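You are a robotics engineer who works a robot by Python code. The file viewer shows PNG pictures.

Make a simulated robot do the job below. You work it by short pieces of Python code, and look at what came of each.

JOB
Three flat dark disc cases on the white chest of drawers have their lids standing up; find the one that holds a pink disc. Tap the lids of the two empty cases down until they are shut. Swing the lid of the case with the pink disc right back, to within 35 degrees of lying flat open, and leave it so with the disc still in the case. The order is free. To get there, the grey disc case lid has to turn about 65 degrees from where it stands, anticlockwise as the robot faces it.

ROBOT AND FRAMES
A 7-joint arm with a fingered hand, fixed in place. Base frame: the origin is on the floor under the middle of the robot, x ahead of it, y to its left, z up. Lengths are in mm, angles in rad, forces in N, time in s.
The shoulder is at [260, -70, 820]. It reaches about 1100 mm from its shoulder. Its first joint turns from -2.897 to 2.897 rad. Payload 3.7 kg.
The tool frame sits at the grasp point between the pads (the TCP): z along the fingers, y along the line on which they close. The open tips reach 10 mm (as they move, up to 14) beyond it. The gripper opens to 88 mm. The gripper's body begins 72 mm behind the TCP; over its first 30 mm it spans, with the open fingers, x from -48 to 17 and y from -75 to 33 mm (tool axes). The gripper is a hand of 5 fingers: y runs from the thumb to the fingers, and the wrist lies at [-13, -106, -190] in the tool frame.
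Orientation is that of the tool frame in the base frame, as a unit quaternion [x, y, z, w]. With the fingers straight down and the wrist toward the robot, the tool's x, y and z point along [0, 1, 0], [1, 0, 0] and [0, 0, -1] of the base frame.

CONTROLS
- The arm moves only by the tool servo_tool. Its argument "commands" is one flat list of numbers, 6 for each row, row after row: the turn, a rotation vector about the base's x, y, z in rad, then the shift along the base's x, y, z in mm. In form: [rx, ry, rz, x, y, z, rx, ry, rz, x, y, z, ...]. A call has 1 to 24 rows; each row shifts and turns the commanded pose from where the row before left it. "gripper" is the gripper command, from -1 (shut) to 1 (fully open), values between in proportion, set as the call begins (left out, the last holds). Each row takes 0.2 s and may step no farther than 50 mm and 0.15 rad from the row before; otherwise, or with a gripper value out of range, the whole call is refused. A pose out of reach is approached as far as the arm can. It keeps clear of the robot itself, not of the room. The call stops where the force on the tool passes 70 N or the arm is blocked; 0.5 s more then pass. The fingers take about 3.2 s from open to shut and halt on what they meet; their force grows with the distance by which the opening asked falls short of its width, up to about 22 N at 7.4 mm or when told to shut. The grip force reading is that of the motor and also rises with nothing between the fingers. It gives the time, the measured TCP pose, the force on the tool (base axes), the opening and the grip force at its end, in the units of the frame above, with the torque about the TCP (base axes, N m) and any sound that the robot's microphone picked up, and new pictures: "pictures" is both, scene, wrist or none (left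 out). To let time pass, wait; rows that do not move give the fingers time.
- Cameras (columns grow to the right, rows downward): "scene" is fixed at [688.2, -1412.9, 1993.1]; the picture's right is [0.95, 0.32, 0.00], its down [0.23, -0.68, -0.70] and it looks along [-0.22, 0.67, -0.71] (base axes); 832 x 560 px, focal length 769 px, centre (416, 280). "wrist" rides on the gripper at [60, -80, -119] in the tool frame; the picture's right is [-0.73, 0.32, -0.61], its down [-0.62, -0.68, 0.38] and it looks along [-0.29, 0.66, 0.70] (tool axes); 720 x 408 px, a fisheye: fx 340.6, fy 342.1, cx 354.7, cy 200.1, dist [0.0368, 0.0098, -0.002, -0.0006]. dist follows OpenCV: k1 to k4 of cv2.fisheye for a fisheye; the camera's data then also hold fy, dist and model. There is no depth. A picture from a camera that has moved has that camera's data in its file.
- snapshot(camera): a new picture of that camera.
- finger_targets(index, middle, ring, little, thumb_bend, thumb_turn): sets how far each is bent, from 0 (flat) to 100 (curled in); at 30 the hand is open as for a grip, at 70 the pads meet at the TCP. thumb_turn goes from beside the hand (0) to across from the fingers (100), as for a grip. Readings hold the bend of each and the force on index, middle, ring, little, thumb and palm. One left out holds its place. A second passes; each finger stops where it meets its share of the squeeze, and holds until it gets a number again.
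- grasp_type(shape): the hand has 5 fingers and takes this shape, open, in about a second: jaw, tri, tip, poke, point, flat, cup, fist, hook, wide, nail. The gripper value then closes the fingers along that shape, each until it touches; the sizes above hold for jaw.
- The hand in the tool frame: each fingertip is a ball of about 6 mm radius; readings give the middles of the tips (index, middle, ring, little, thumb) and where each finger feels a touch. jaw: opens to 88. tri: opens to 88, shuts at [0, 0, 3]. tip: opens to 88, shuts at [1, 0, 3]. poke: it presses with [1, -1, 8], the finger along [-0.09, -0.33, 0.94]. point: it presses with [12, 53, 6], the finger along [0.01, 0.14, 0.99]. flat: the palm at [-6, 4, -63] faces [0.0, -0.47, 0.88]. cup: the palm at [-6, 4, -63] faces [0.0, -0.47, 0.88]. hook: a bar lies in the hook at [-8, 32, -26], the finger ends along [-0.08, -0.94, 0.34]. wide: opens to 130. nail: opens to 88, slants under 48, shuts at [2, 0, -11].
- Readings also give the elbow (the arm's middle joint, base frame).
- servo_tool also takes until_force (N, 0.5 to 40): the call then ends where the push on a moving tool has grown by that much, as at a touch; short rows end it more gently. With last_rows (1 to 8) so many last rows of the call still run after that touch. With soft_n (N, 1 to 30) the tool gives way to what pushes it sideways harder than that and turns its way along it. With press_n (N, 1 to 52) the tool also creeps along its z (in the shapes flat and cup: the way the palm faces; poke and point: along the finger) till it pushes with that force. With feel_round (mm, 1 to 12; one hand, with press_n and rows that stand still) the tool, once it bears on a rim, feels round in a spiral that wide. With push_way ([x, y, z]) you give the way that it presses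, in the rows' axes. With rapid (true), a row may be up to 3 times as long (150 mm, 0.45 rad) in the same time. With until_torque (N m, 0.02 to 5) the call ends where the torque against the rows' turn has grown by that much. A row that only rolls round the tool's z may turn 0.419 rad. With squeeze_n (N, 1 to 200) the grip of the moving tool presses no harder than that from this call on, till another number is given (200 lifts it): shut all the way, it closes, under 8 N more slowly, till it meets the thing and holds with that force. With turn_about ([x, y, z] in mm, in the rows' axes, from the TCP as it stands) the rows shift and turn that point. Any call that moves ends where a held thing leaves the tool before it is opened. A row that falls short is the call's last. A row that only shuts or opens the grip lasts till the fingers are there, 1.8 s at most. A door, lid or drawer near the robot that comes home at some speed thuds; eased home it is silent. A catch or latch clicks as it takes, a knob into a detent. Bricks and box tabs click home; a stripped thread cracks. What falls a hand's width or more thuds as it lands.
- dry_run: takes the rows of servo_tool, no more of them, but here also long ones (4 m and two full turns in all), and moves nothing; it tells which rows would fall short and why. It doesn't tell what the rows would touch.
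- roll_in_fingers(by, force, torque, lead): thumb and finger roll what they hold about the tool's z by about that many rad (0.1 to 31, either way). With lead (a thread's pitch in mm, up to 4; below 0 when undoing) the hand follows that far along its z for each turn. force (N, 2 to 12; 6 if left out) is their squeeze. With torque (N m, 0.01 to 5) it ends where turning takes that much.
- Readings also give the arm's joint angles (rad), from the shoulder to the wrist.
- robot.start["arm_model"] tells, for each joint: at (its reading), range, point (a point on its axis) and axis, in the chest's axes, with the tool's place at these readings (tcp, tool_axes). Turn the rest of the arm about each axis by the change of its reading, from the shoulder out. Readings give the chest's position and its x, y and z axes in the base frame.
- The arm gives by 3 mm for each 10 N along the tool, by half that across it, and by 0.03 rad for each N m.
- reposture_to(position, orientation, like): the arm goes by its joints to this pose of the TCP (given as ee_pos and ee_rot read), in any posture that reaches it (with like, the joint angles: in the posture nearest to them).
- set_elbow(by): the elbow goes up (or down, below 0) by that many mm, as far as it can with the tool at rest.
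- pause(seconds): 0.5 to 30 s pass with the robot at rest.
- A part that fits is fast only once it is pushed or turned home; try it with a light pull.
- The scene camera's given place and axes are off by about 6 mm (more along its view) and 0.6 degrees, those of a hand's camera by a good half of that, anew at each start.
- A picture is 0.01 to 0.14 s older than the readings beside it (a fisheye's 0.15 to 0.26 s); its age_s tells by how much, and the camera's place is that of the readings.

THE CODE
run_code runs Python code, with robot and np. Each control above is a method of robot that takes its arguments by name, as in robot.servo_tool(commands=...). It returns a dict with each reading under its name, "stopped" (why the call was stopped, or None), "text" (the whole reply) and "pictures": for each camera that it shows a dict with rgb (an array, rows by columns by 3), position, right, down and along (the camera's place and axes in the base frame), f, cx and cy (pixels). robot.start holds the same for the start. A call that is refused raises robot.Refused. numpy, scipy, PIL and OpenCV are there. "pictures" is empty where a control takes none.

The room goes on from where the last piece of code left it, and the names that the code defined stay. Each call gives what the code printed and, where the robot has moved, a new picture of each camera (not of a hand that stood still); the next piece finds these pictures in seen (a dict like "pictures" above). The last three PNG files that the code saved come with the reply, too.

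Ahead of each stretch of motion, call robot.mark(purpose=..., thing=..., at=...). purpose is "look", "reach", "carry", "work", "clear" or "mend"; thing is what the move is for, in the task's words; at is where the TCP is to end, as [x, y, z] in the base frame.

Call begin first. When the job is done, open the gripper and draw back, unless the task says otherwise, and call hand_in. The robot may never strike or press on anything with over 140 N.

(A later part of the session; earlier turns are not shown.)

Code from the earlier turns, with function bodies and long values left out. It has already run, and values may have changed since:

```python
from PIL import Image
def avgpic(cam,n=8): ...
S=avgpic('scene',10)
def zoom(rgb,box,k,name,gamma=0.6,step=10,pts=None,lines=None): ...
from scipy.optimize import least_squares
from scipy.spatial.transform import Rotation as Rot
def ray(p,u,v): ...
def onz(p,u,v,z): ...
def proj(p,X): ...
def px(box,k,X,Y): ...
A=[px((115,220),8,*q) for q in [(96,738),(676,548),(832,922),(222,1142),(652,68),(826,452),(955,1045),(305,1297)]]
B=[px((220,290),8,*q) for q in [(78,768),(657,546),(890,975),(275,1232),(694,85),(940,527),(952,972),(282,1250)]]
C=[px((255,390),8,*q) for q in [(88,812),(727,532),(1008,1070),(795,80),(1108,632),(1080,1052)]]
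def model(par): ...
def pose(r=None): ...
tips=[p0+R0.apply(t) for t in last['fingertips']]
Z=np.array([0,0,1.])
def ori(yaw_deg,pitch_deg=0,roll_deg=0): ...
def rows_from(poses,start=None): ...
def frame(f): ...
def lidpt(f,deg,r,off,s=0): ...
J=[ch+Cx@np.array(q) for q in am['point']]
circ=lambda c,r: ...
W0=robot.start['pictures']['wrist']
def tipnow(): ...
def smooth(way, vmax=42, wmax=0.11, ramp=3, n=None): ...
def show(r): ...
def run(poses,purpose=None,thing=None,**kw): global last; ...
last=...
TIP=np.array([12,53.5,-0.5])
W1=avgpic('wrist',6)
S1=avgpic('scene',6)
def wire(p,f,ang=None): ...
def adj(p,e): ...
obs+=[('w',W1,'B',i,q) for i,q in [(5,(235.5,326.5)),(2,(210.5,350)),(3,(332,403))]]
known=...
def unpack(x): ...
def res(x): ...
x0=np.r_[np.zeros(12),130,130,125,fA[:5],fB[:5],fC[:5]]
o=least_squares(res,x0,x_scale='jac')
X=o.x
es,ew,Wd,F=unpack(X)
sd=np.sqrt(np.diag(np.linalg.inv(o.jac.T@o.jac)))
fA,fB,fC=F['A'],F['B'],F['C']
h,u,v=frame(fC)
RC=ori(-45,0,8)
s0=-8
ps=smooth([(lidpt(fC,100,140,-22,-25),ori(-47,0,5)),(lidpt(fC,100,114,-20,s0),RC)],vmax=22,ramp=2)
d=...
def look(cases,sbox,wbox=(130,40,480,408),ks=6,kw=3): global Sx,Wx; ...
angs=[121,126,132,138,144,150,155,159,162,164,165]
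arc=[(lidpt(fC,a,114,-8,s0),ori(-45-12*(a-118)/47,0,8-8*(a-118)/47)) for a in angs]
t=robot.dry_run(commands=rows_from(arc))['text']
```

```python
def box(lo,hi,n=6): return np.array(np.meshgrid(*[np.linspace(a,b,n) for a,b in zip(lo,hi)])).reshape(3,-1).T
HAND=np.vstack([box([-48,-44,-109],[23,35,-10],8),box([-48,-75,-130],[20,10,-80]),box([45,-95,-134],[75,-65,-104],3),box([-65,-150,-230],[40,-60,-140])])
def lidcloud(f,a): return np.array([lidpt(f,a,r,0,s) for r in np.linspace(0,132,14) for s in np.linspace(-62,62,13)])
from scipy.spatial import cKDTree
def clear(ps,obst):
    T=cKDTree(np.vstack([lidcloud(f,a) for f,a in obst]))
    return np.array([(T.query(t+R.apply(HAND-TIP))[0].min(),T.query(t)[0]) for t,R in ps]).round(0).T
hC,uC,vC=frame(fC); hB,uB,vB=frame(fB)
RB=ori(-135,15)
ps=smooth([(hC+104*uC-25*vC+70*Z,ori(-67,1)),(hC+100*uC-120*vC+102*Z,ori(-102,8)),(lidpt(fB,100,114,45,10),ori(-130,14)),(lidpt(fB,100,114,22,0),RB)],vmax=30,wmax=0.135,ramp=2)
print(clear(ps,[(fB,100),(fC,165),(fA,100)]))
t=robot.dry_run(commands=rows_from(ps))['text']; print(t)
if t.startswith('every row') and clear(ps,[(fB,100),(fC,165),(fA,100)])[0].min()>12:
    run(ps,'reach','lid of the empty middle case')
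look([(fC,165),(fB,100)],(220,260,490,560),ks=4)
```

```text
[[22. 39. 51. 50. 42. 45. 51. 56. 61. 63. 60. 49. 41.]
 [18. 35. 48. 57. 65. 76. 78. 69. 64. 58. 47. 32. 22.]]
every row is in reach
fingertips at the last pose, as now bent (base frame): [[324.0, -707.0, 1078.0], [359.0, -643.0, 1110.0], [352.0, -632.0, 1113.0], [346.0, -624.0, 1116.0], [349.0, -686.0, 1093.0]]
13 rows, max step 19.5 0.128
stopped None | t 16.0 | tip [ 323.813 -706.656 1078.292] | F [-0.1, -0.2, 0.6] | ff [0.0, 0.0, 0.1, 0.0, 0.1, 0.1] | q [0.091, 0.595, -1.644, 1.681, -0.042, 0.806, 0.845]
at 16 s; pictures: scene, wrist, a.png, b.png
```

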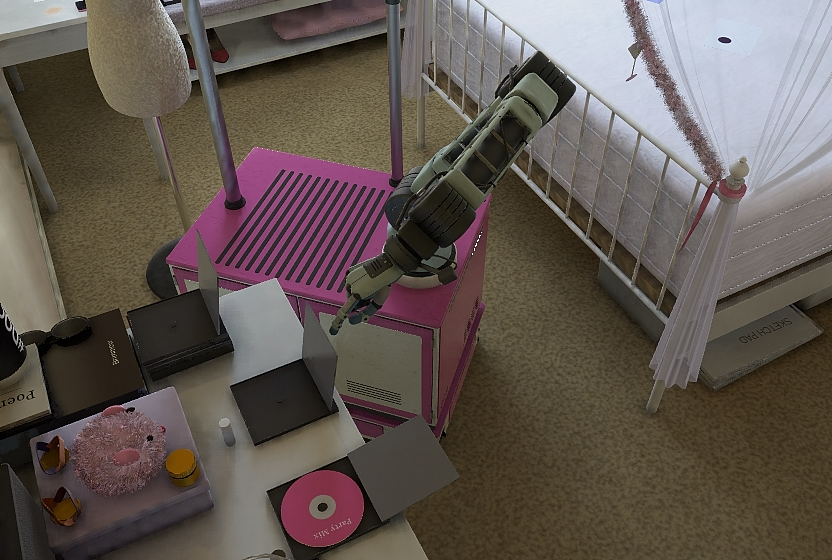

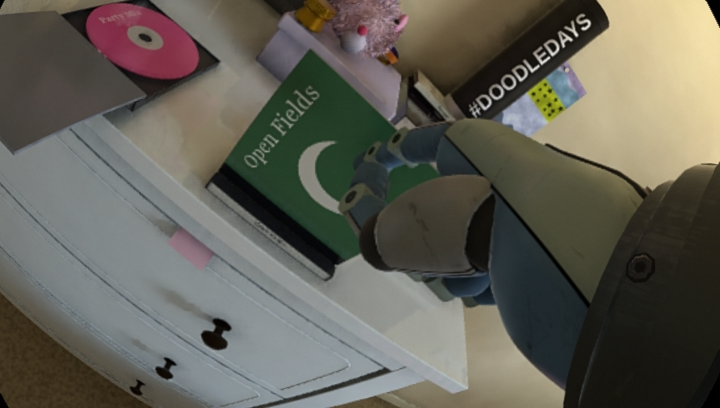

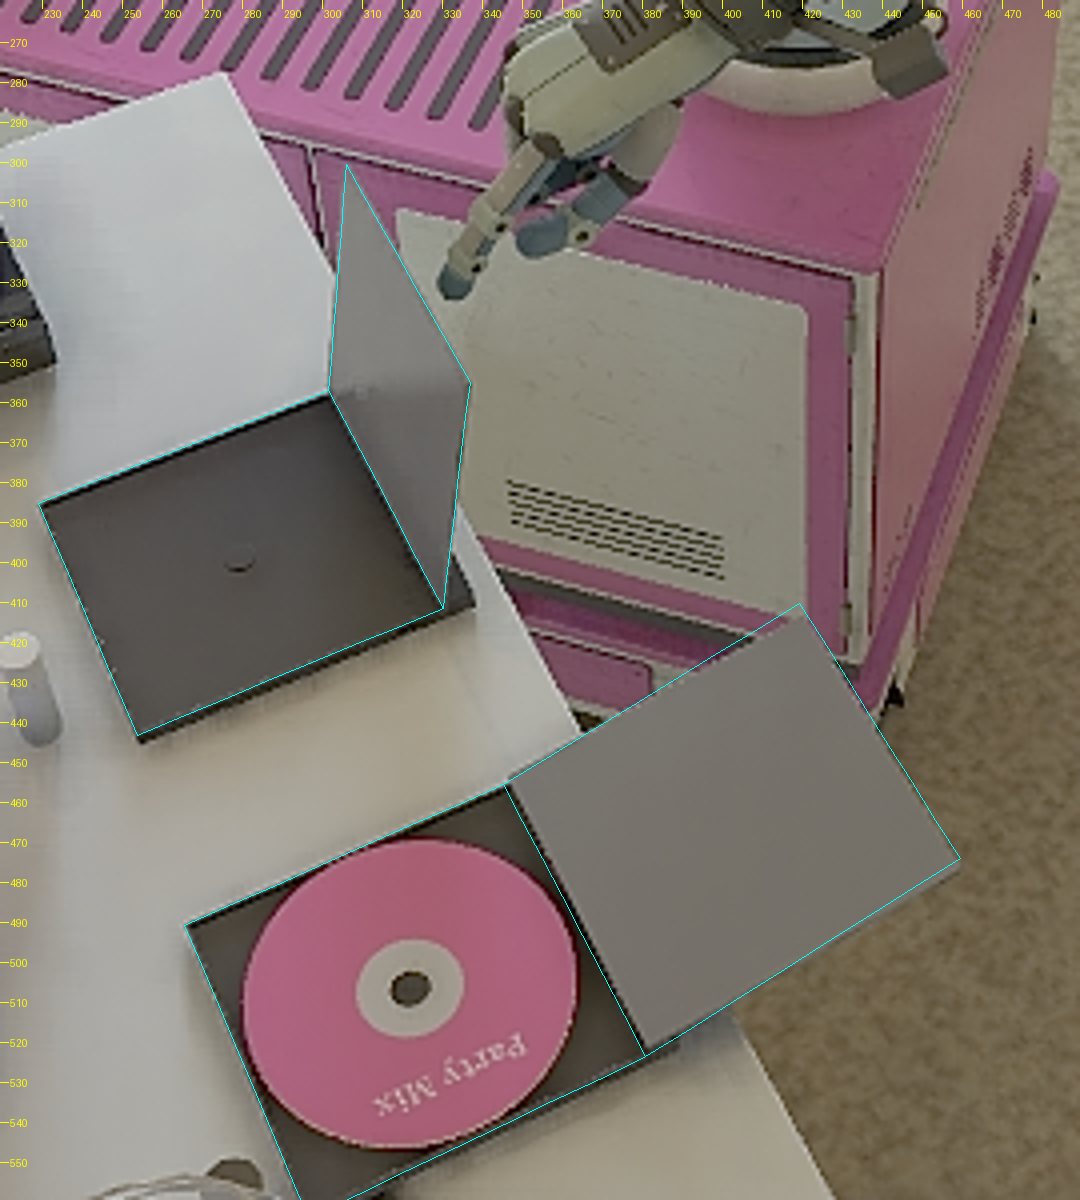

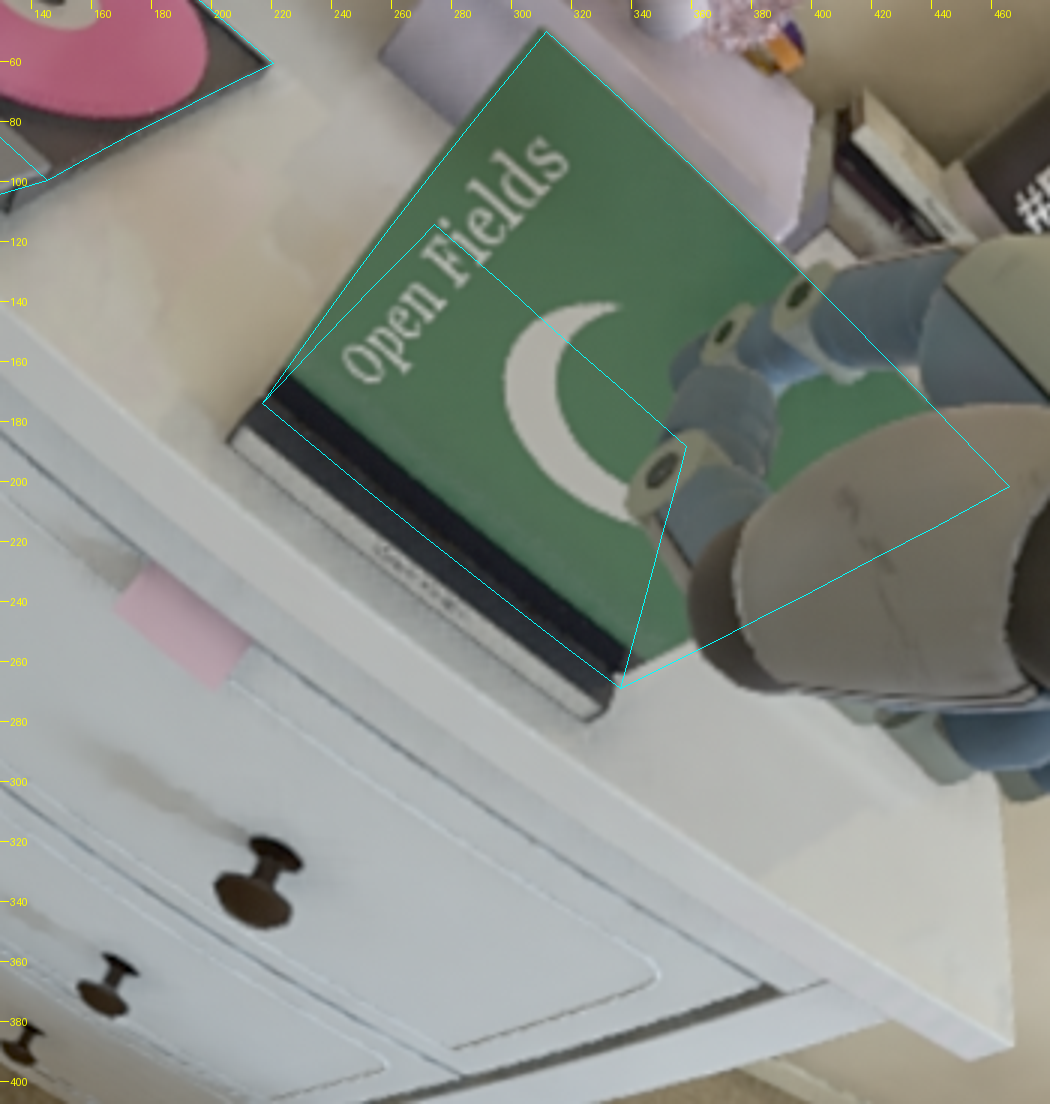

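```python
def close_arc(f):
    angs=[104,100,95,88,80,72,64,56,48,40,32,25,19,14,10,8]
    return [(lidpt(f,a,114,8,0),ori(-135,15*min(a,100)/100)) for a in angs]
def tap_rows(f):
    t,R=tipnow(); e=lidpt(f,0,114,1,0); n=int(np.ceil((t[2]-e[2])/3))
    return [(t+(e-t)*(i+1)/n,R) for i in range(n)]
arc=close_arc(fB)
print(clear(arc,[(fC,165),(fA,100)]).min(1))
t=robot.dry_run(commands=rows_from(arc))['text']; print(t)
if t.startswith('every row'):
    r=run(arc,'work','lid of the empty middle case'); print([l for l in r['text'].split('\n') if 'sound' in l or 'elbow' in l])
    if r['stopped'] is None:
        r=run(tap_rows(fB),'work','lid of the empty middle case',until_force=3.5); print(r['text'])
look([(fB,0)],(190,290,400,470),ks=6)
```

```text
[ 77. 137.]
every row is in reach
fingertips at the last pose, as now bent (base frame): [[216.0, -815.0, 994.0], [245.0, -759.0, 1042.0], [237.0, -748.0, 1044.0], [230.0, -741.0, 1049.0], [238.0, -798.0, 1016.0]]
16 rows, max step 15.7 0.021
stopped None | t 19.5 | tip [ 217.339 -815.843  993.203] | F [0.3, 0.6, -0.4] | ff [0.1, 0.0, 0.0, 0.0, 0.0, 0.1] | q [0.747, 0.592, -1.164, 1.459, 0.18, 0.857, 0.593]
['elbow: [435.2, -284.5, 1199.8]']
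8 rows, max step 2.8 0.0
stopped stopped in row 8: the force on the tool changed by as much as was asked; the commanded pose now lies on the row's line, as far along as the tool got | t 21.9 | tip [ 213.462 -817.481  974.746] | F [0.2, -0.7, 2.5] | ff [1.7, 0.0, 0.0, 0.0, 0.0, 0.0] | q [0.75, 0.602, -1.155, 1.496, 0.187, 0.812, 0.597]
time: 21.9
ee_pos: [242.8, -771.2, 972.8]
ee_rot: [0.924, -0.383, -0.008, 0.012]
force: [0.2, -0.7, 2.5]
torque: [-0.11, 0.05, 0.03]
width: 80.6
gripper_force: 0.0
shape: point
bend: [29.0, 100.0, 100.0, 100.0, 99.0, 87.0]
finger forces: [1.7, 0.0, 0.0, 0.0, 0.0, 0.0]
fingertips: [[10.3, 53.0, -0.6], [-8.2, -6.6, -48.9], [-20.5, -8.6, -52.9], [-30.8, -7.9, -56.2], [15.0, 25.7, -22.7]]
touch: [[11.2, 53.2, 4.0], -, -, -, -]
joint angles: [0.75, 0.602, -1.155, 1.496, 0.187, 0.812, 0.597]
elbow: [439.0, -288.3, 1194.9]
joints allow a turn about the tool's z of: [1.571, -2.967]
chest position: [260.9, -1.1, 818.7]
chest axes: [[1.0, 0.0, -0.0009], [0.0, 1.0, 0.0013], [0.0009, -0.0013, 1.0]]
stopped in row 8: the force on the tool changed by as much as was asked; the commanded pose now lies on the row's line, as far along as the tool got
at 22 s; pictures: scene, wrist, a.png, b.png
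```

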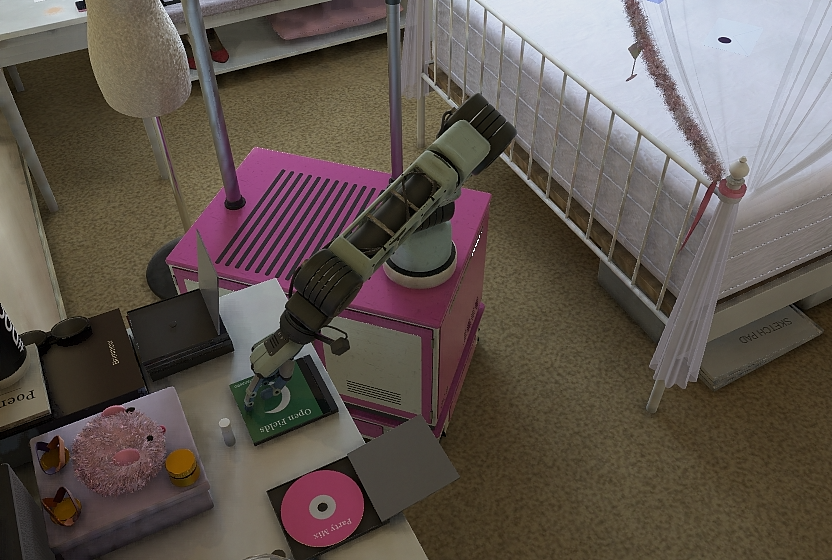

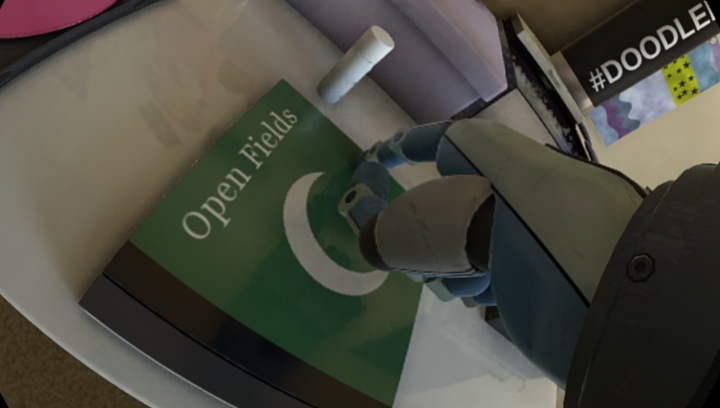

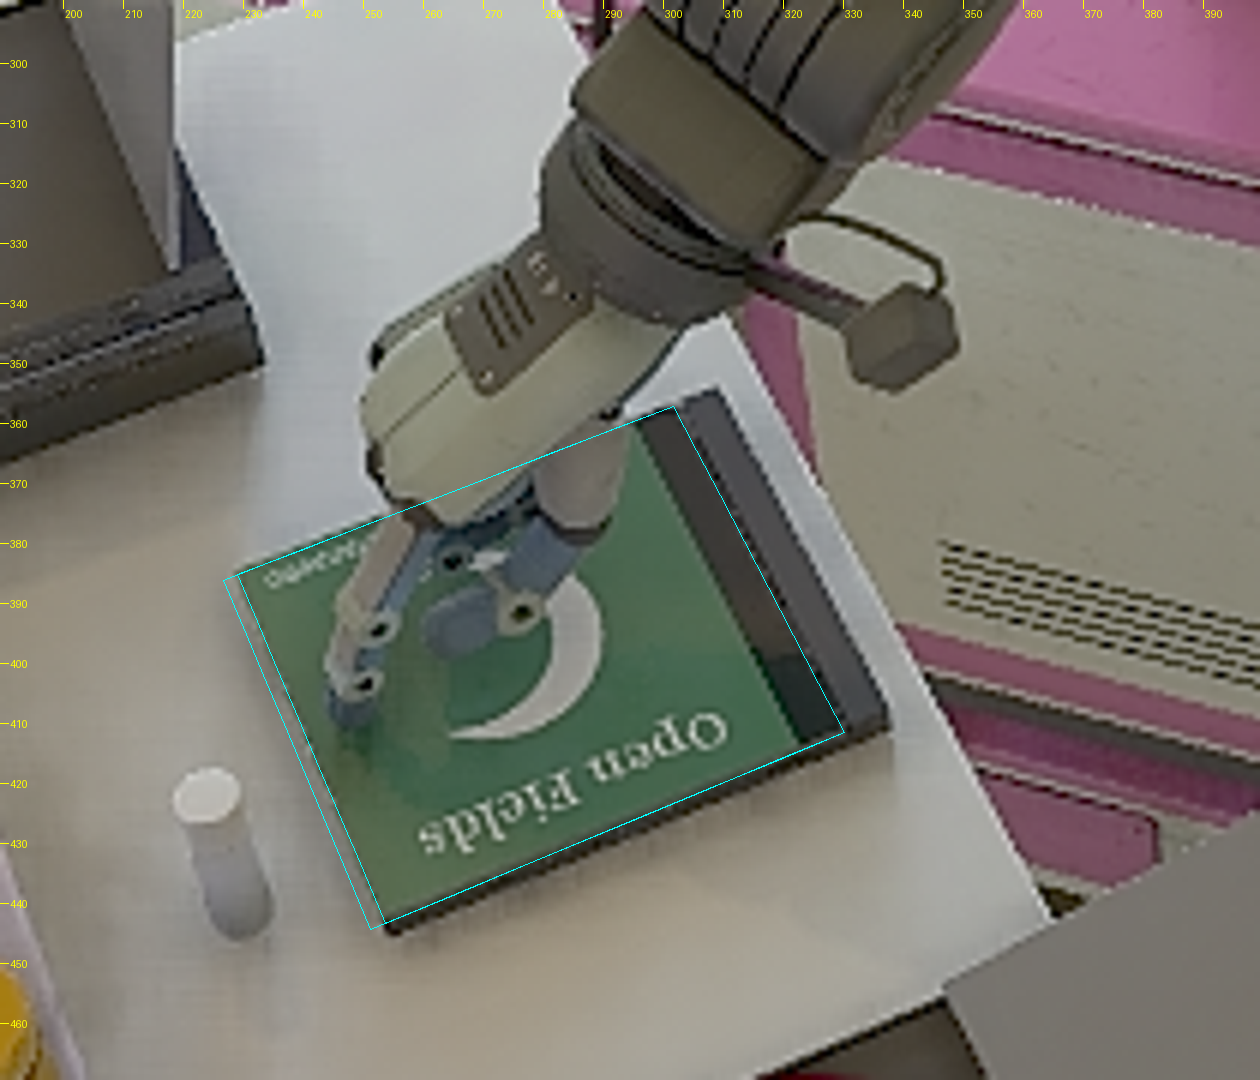

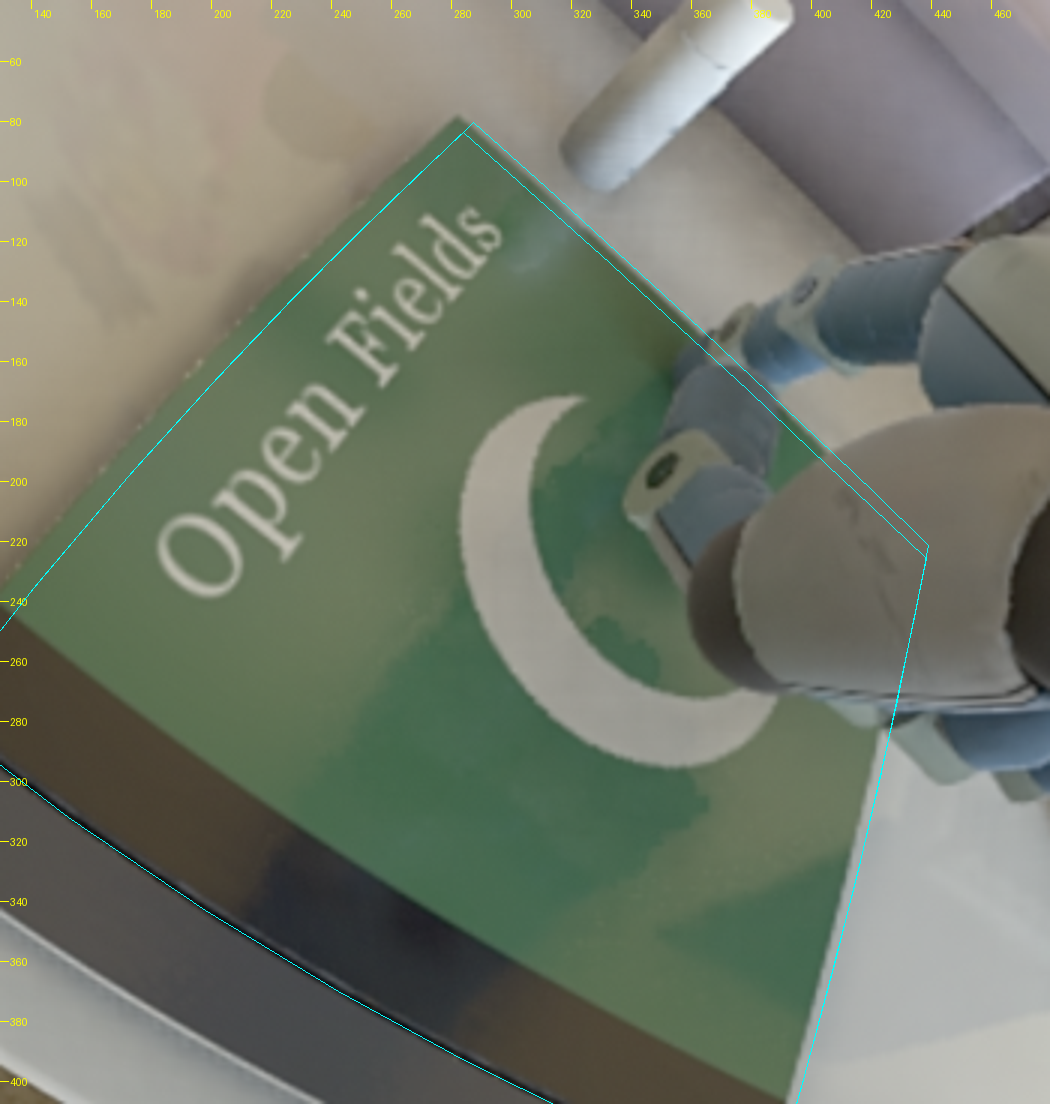

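```python
hA,uA,vA=frame(fA)
ps=smooth([(hB-105*uB-6*vB+45*Z,ori(-135,2)),(hB-62*uB-90*vB+122*Z,ori(-135,9)),(lidpt(fA,100,112,42,20),ori(-135,14)),(lidpt(fA,100,112,25,0),RB)],vmax=30,wmax=0.135,ramp=2)
ob=[(fC,165),(fA,100)]
print(clear(ps,ob))
t=robot.dry_run(commands=rows_from(ps))['text']; print(t)
if t.startswith('every row') and clear(ps,ob).min()>15:
    r=run(ps,'reach','lid of the empty case on the stack'); print(r['elbow'])
look([(fA,100),(fB,0)],(110,190,380,460),ks=5)
```

```text
[[ 77.  74.  67.  56.  47.  48.  56.  64.  67.  61.  51.  44.]
 [139. 134. 126. 111.  92.  73.  57.  48.  49.  43.  32.  25.]]
every row is in reach
fingertips at the last pose, as now bent (base frame): [[105.0, -644.0, 1117.0], [141.0, -581.0, 1150.0], [134.0, -570.0, 1152.0], [127.0, -562.0, 1156.0], [131.0, -624.0, 1133.0]]
12 rows, max step 31.0 0.028
stopped None | t 25.1 | tip [ 106.301 -643.996 1118.189] | F [-0.1, -1.3, 0.7] | ff [0.1, 0.0, 0.1, 0.1, 0.0, 0.1] | q [-0.042, 0.332, -2.002, 1.824, -0.147, 0.644, 0.592]
[395.1, -102.1, 1265.1]
at 25 s; pictures: scene, wrist, a.png, b.png
```

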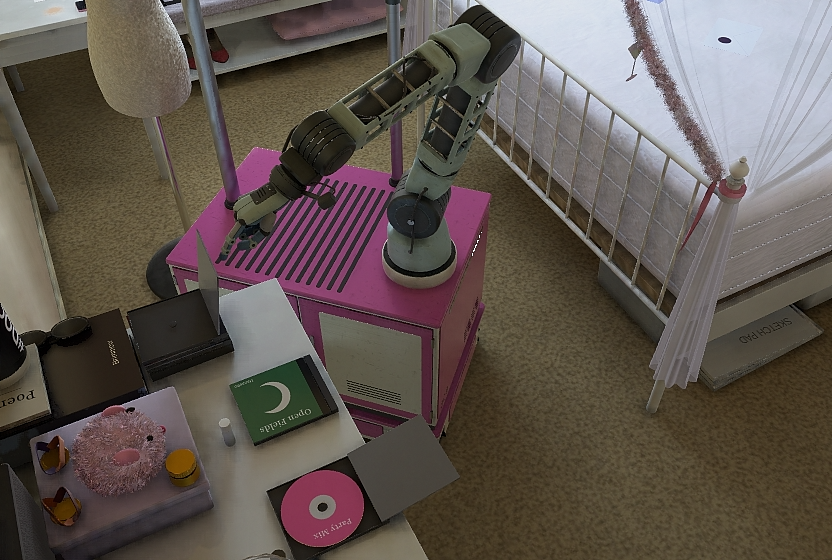

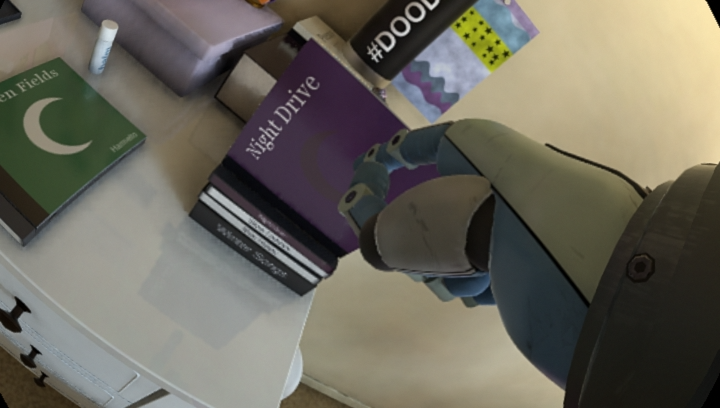

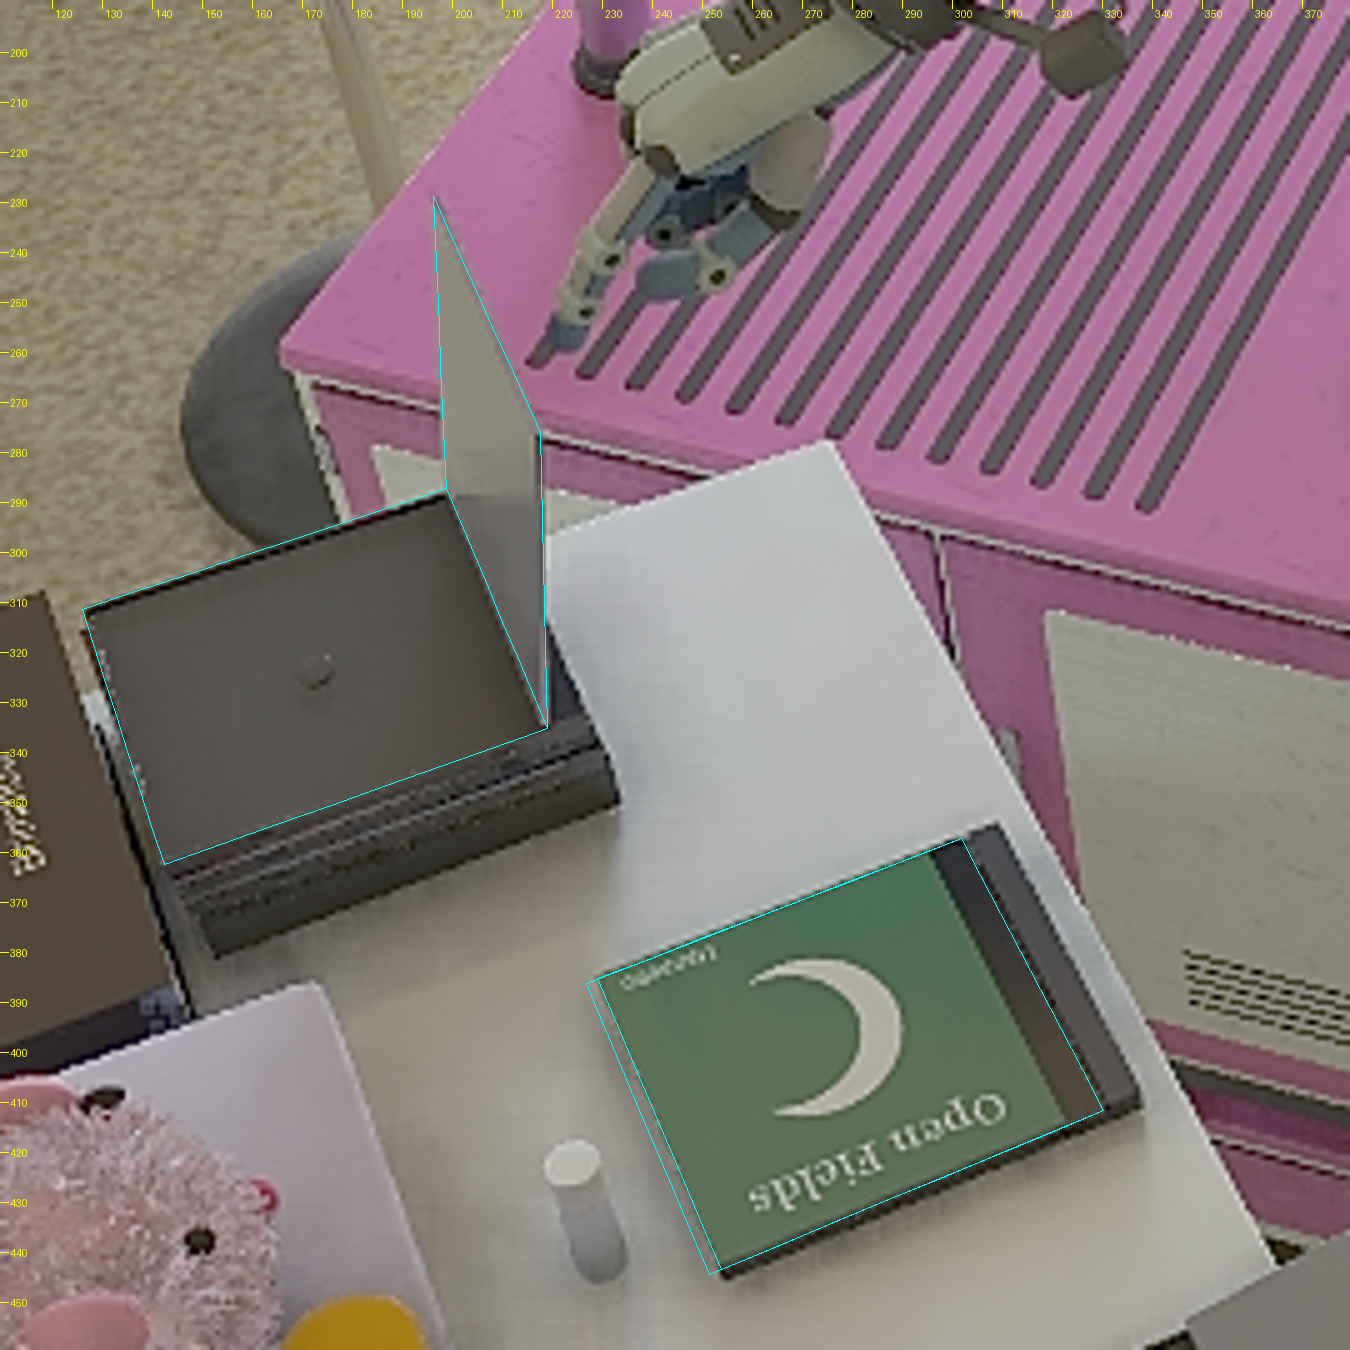

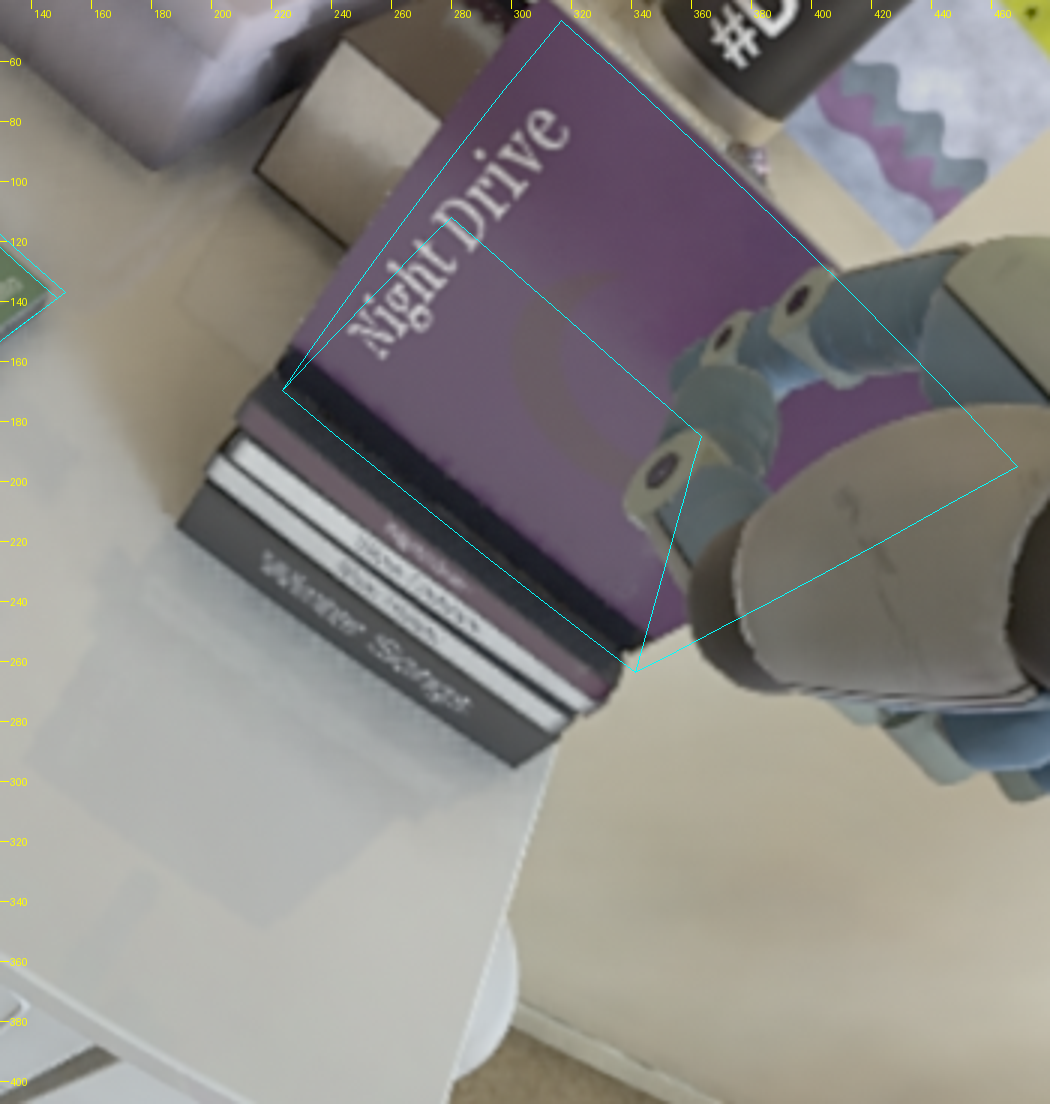

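```python
W3=Wx; S3=Sx
obs+=[('w',W3,'A',5,(311.5,39)),('w',W3,'A',2,(223,166)),('w',W3,'A',1,(339,260))]
known+=[('s',S3,tipnow()[0],(222.8,256.3))]
o=least_squares(res,X,x_scale='jac'); X2=o.x; es,ew,Wd,F=unpack(X2)
for n in 'ABC': print(n,F[n],np.degrees(F[n][3:5]))
print(np.abs(o.fun).max())
ok=np.linalg.norm(F['A'][:3]-fA[:3])<10
fA=F['A']
def close_arc(f,r=112):
    angs=[104,100,95,88,80,72,64,56,48,40,32,25,19,14,10,8]
    return [(lidpt(f,a,r,8,0),ori(-135,15*min(a,100)/100)) for a in angs]
def tap_rows(f,r=112):
    t,R=tipnow(); e=lidpt(f,0,r-1,-6,0); n=int(np.ceil((t[2]-e[2])/3))
    return [(t+(e-t)*(i+1)/n,R) for i in range(n)]
arc=close_arc(fA)
t=robot.dry_run(commands=rows_from(arc))['text']; print(t)
if ok and t.startswith('every row'):
    r=run(arc,'work','lid of the empty case on the stack')
    if r['stopped'] is None and abs(r['force'][2])<2.5:
        r=run(tap_rows(fA),'work','lid of the empty case on the stack',until_force=3.5); print(r['text'])
look([(fA,0)],(90,220,290,400),ks=6)
```

```text
A [  76.843 -679.036 1014.441    0.773    1.747  131.446  127.391] [ 44.309 100.074]
B [ 295.483 -737.323  969.642    0.786    1.742  131.446  127.391] [45.018 99.788]
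C [ 436.649 -893.376  969.8      0.789    1.746  131.446  127.391] [ 45.226 100.06 ]
2.027951271557285
every row is in reach
fingertips at the last pose, as now bent (base frame): [[-2.0, -755.0, 1037.0], [27.0, -700.0, 1085.0], [19.0, -689.0, 1088.0], [12.0, -682.0, 1092.0], [20.0, -739.0, 1060.0]]
16 rows, max step 15.4 0.021
stopped None | t 28.6 | tip [  -1.845 -755.987 1037.911] | F [0.6, 0.4, -0.2] | ff [0.0, 0.1, 0.0, 0.0, 0.1, 0.0] | q [1.119, 0.41, -1.04, 1.492, 0.188, 0.787, 0.264]
10 rows, max step 2.9 0.0
stopped stopped in row 9: the force on the tool changed by as much as was asked; the commanded pose now lies on the row's line, as far along as the tool got | t 30.9 | tip [  -3.341 -758.977 1020.316] | F [-0.7, 0.9, 2.3] | ff [2.5, 0.0, 0.0, 0.1, 0.1, 0.0] | q [1.119, 0.419, -1.033, 1.529, 0.195, 0.742, 0.265]
time: 30.9
ee_pos: [26.0, -712.7, 1018.3]
ee_rot: [0.924, -0.383, -0.006, 0.013]
force: [-0.7, 0.9, 2.3]
torque: [-0.1, 0.07, -0.02]
width: 0.0
gripper_force: 0.0
shape: point
bend: [28.0, 100.0, 100.0, 100.0, 99.0, 87.0]
finger forces: [2.5, 0.0, 0.0, 0.1, 0.1, 0.0]
fingertips: [[12.5, 52.8, -0.3], [-8.2, -6.6, -48.9], [-20.5, -8.6, -52.9], [-30.8, -7.9, -56.2], [15.0, 25.7, -22.7]]
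touch: [[11.8, 52.6, 4.2], -, -, -, -]
joint angles: [1.119, 0.419, -1.033, 1.529, 0.195, 0.742, 0.265]
elbow: [316.8, -271.5, 1240.1]
joints allow a turn about the tool's z of: [1.745, -2.618]
chest position: [260.7, -1.0, 818.8]
chest axes: [[1.0, 0.0, -0.0006], [0.0, 1.0, 0.0012], [0.0006, -0.0012, 1.0]]
stopped in row 9: the force on the tool changed by as much as was asked; the commanded pose now lies on the row's line, as far along as the tool got
at 31 s; pictures: scene, wrist, a.png, b.png
```

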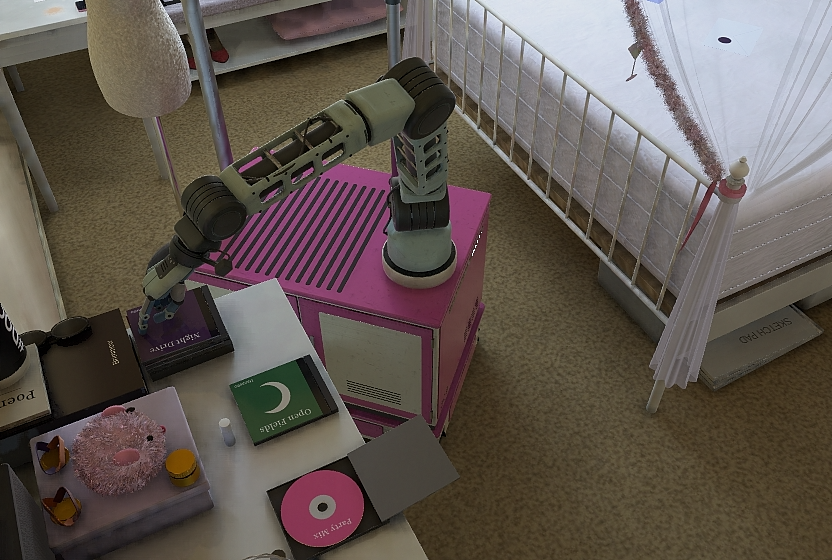

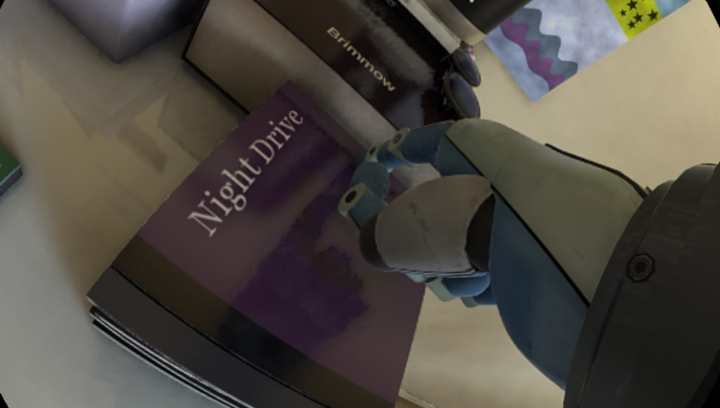

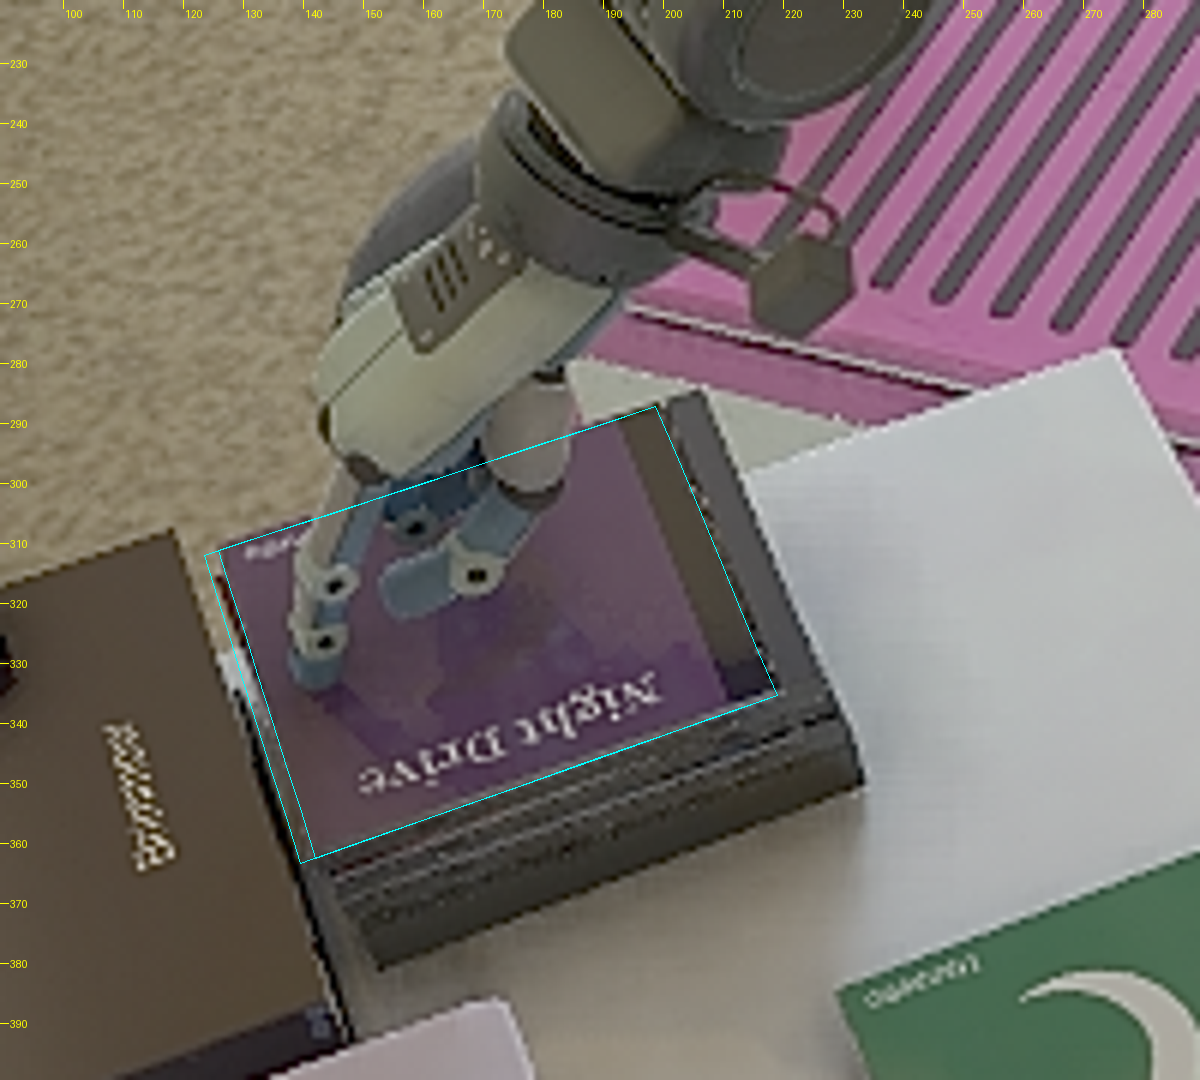

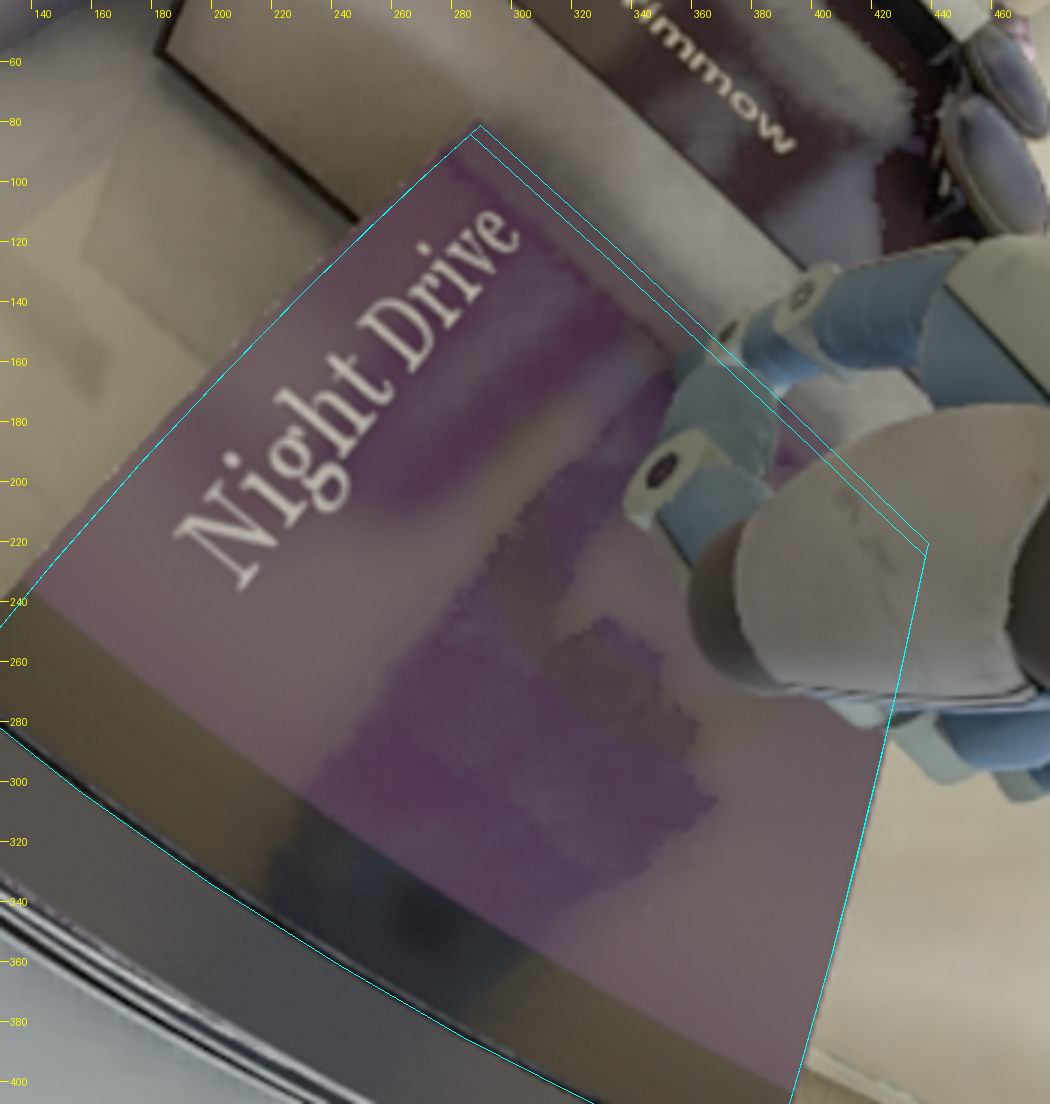

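```python
t0,_=tipnow(); hA,uA,vA=frame(fA)
ps=smooth([(t0+8*uA+42*Z,ori(-135,1)),(t0+90*uA+15*vA+120*Z,ori(-130,3)),(t0+190*uA+40*vA+150*Z,ori(-125,5))],vmax=32,ramp=2)
t=robot.dry_run(commands=rows_from(ps))['text']; print(t)
if t.startswith('every row'):
    r=run(ps,'clear','disc cases')
    last=robot.grasp_type(shape='jaw'); print(last['width'],last['bend'])
Sx=avgpic('scene',8); Wx=avgpic('wrist',6)
zoom(Sx['rgb'],(110,270,470,560),4,'a.png',step=20,pts=[proj(adj(Sx,es),lidpt(fC,a,131,0,62)) for a in (145,155,165,175,180)])
zoom(Wx['rgb'],(0,0,480,408),3,'b.png',step=20)
d=np.abs(Sx['rgb']-S['rgb']).mean(2); Image.fromarray(np.clip(d*5,0,255).astype(np.uint8)).save('c.png')
```

```text
every row is in reach
fingertips at the last pose, as now bent (base frame): [[162.0, -653.0, 1169.0], [181.0, -590.0, 1213.0], [172.0, -581.0, 1215.0], [164.0, -575.0, 1219.0], [181.0, -631.0, 1189.0]]
11 rows, max step 31.2 0.026
stopped None | t 33.5 | tip [ 159.828 -653.809 1168.185] | F [-0.2, 0.8, 0.1] | ff [0.0, 0.0, 0.0, 0.0, 0.1, 0.0] | q [0.449, -0.127, -1.037, 1.592, -0.621, 1.073, 0.817]
81.3 [30.0, 36.0, 34.0, 42.0, 32.0, 97.0]
at 34 s; pictures: scene, wrist, a.png, b.png, c.png
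```

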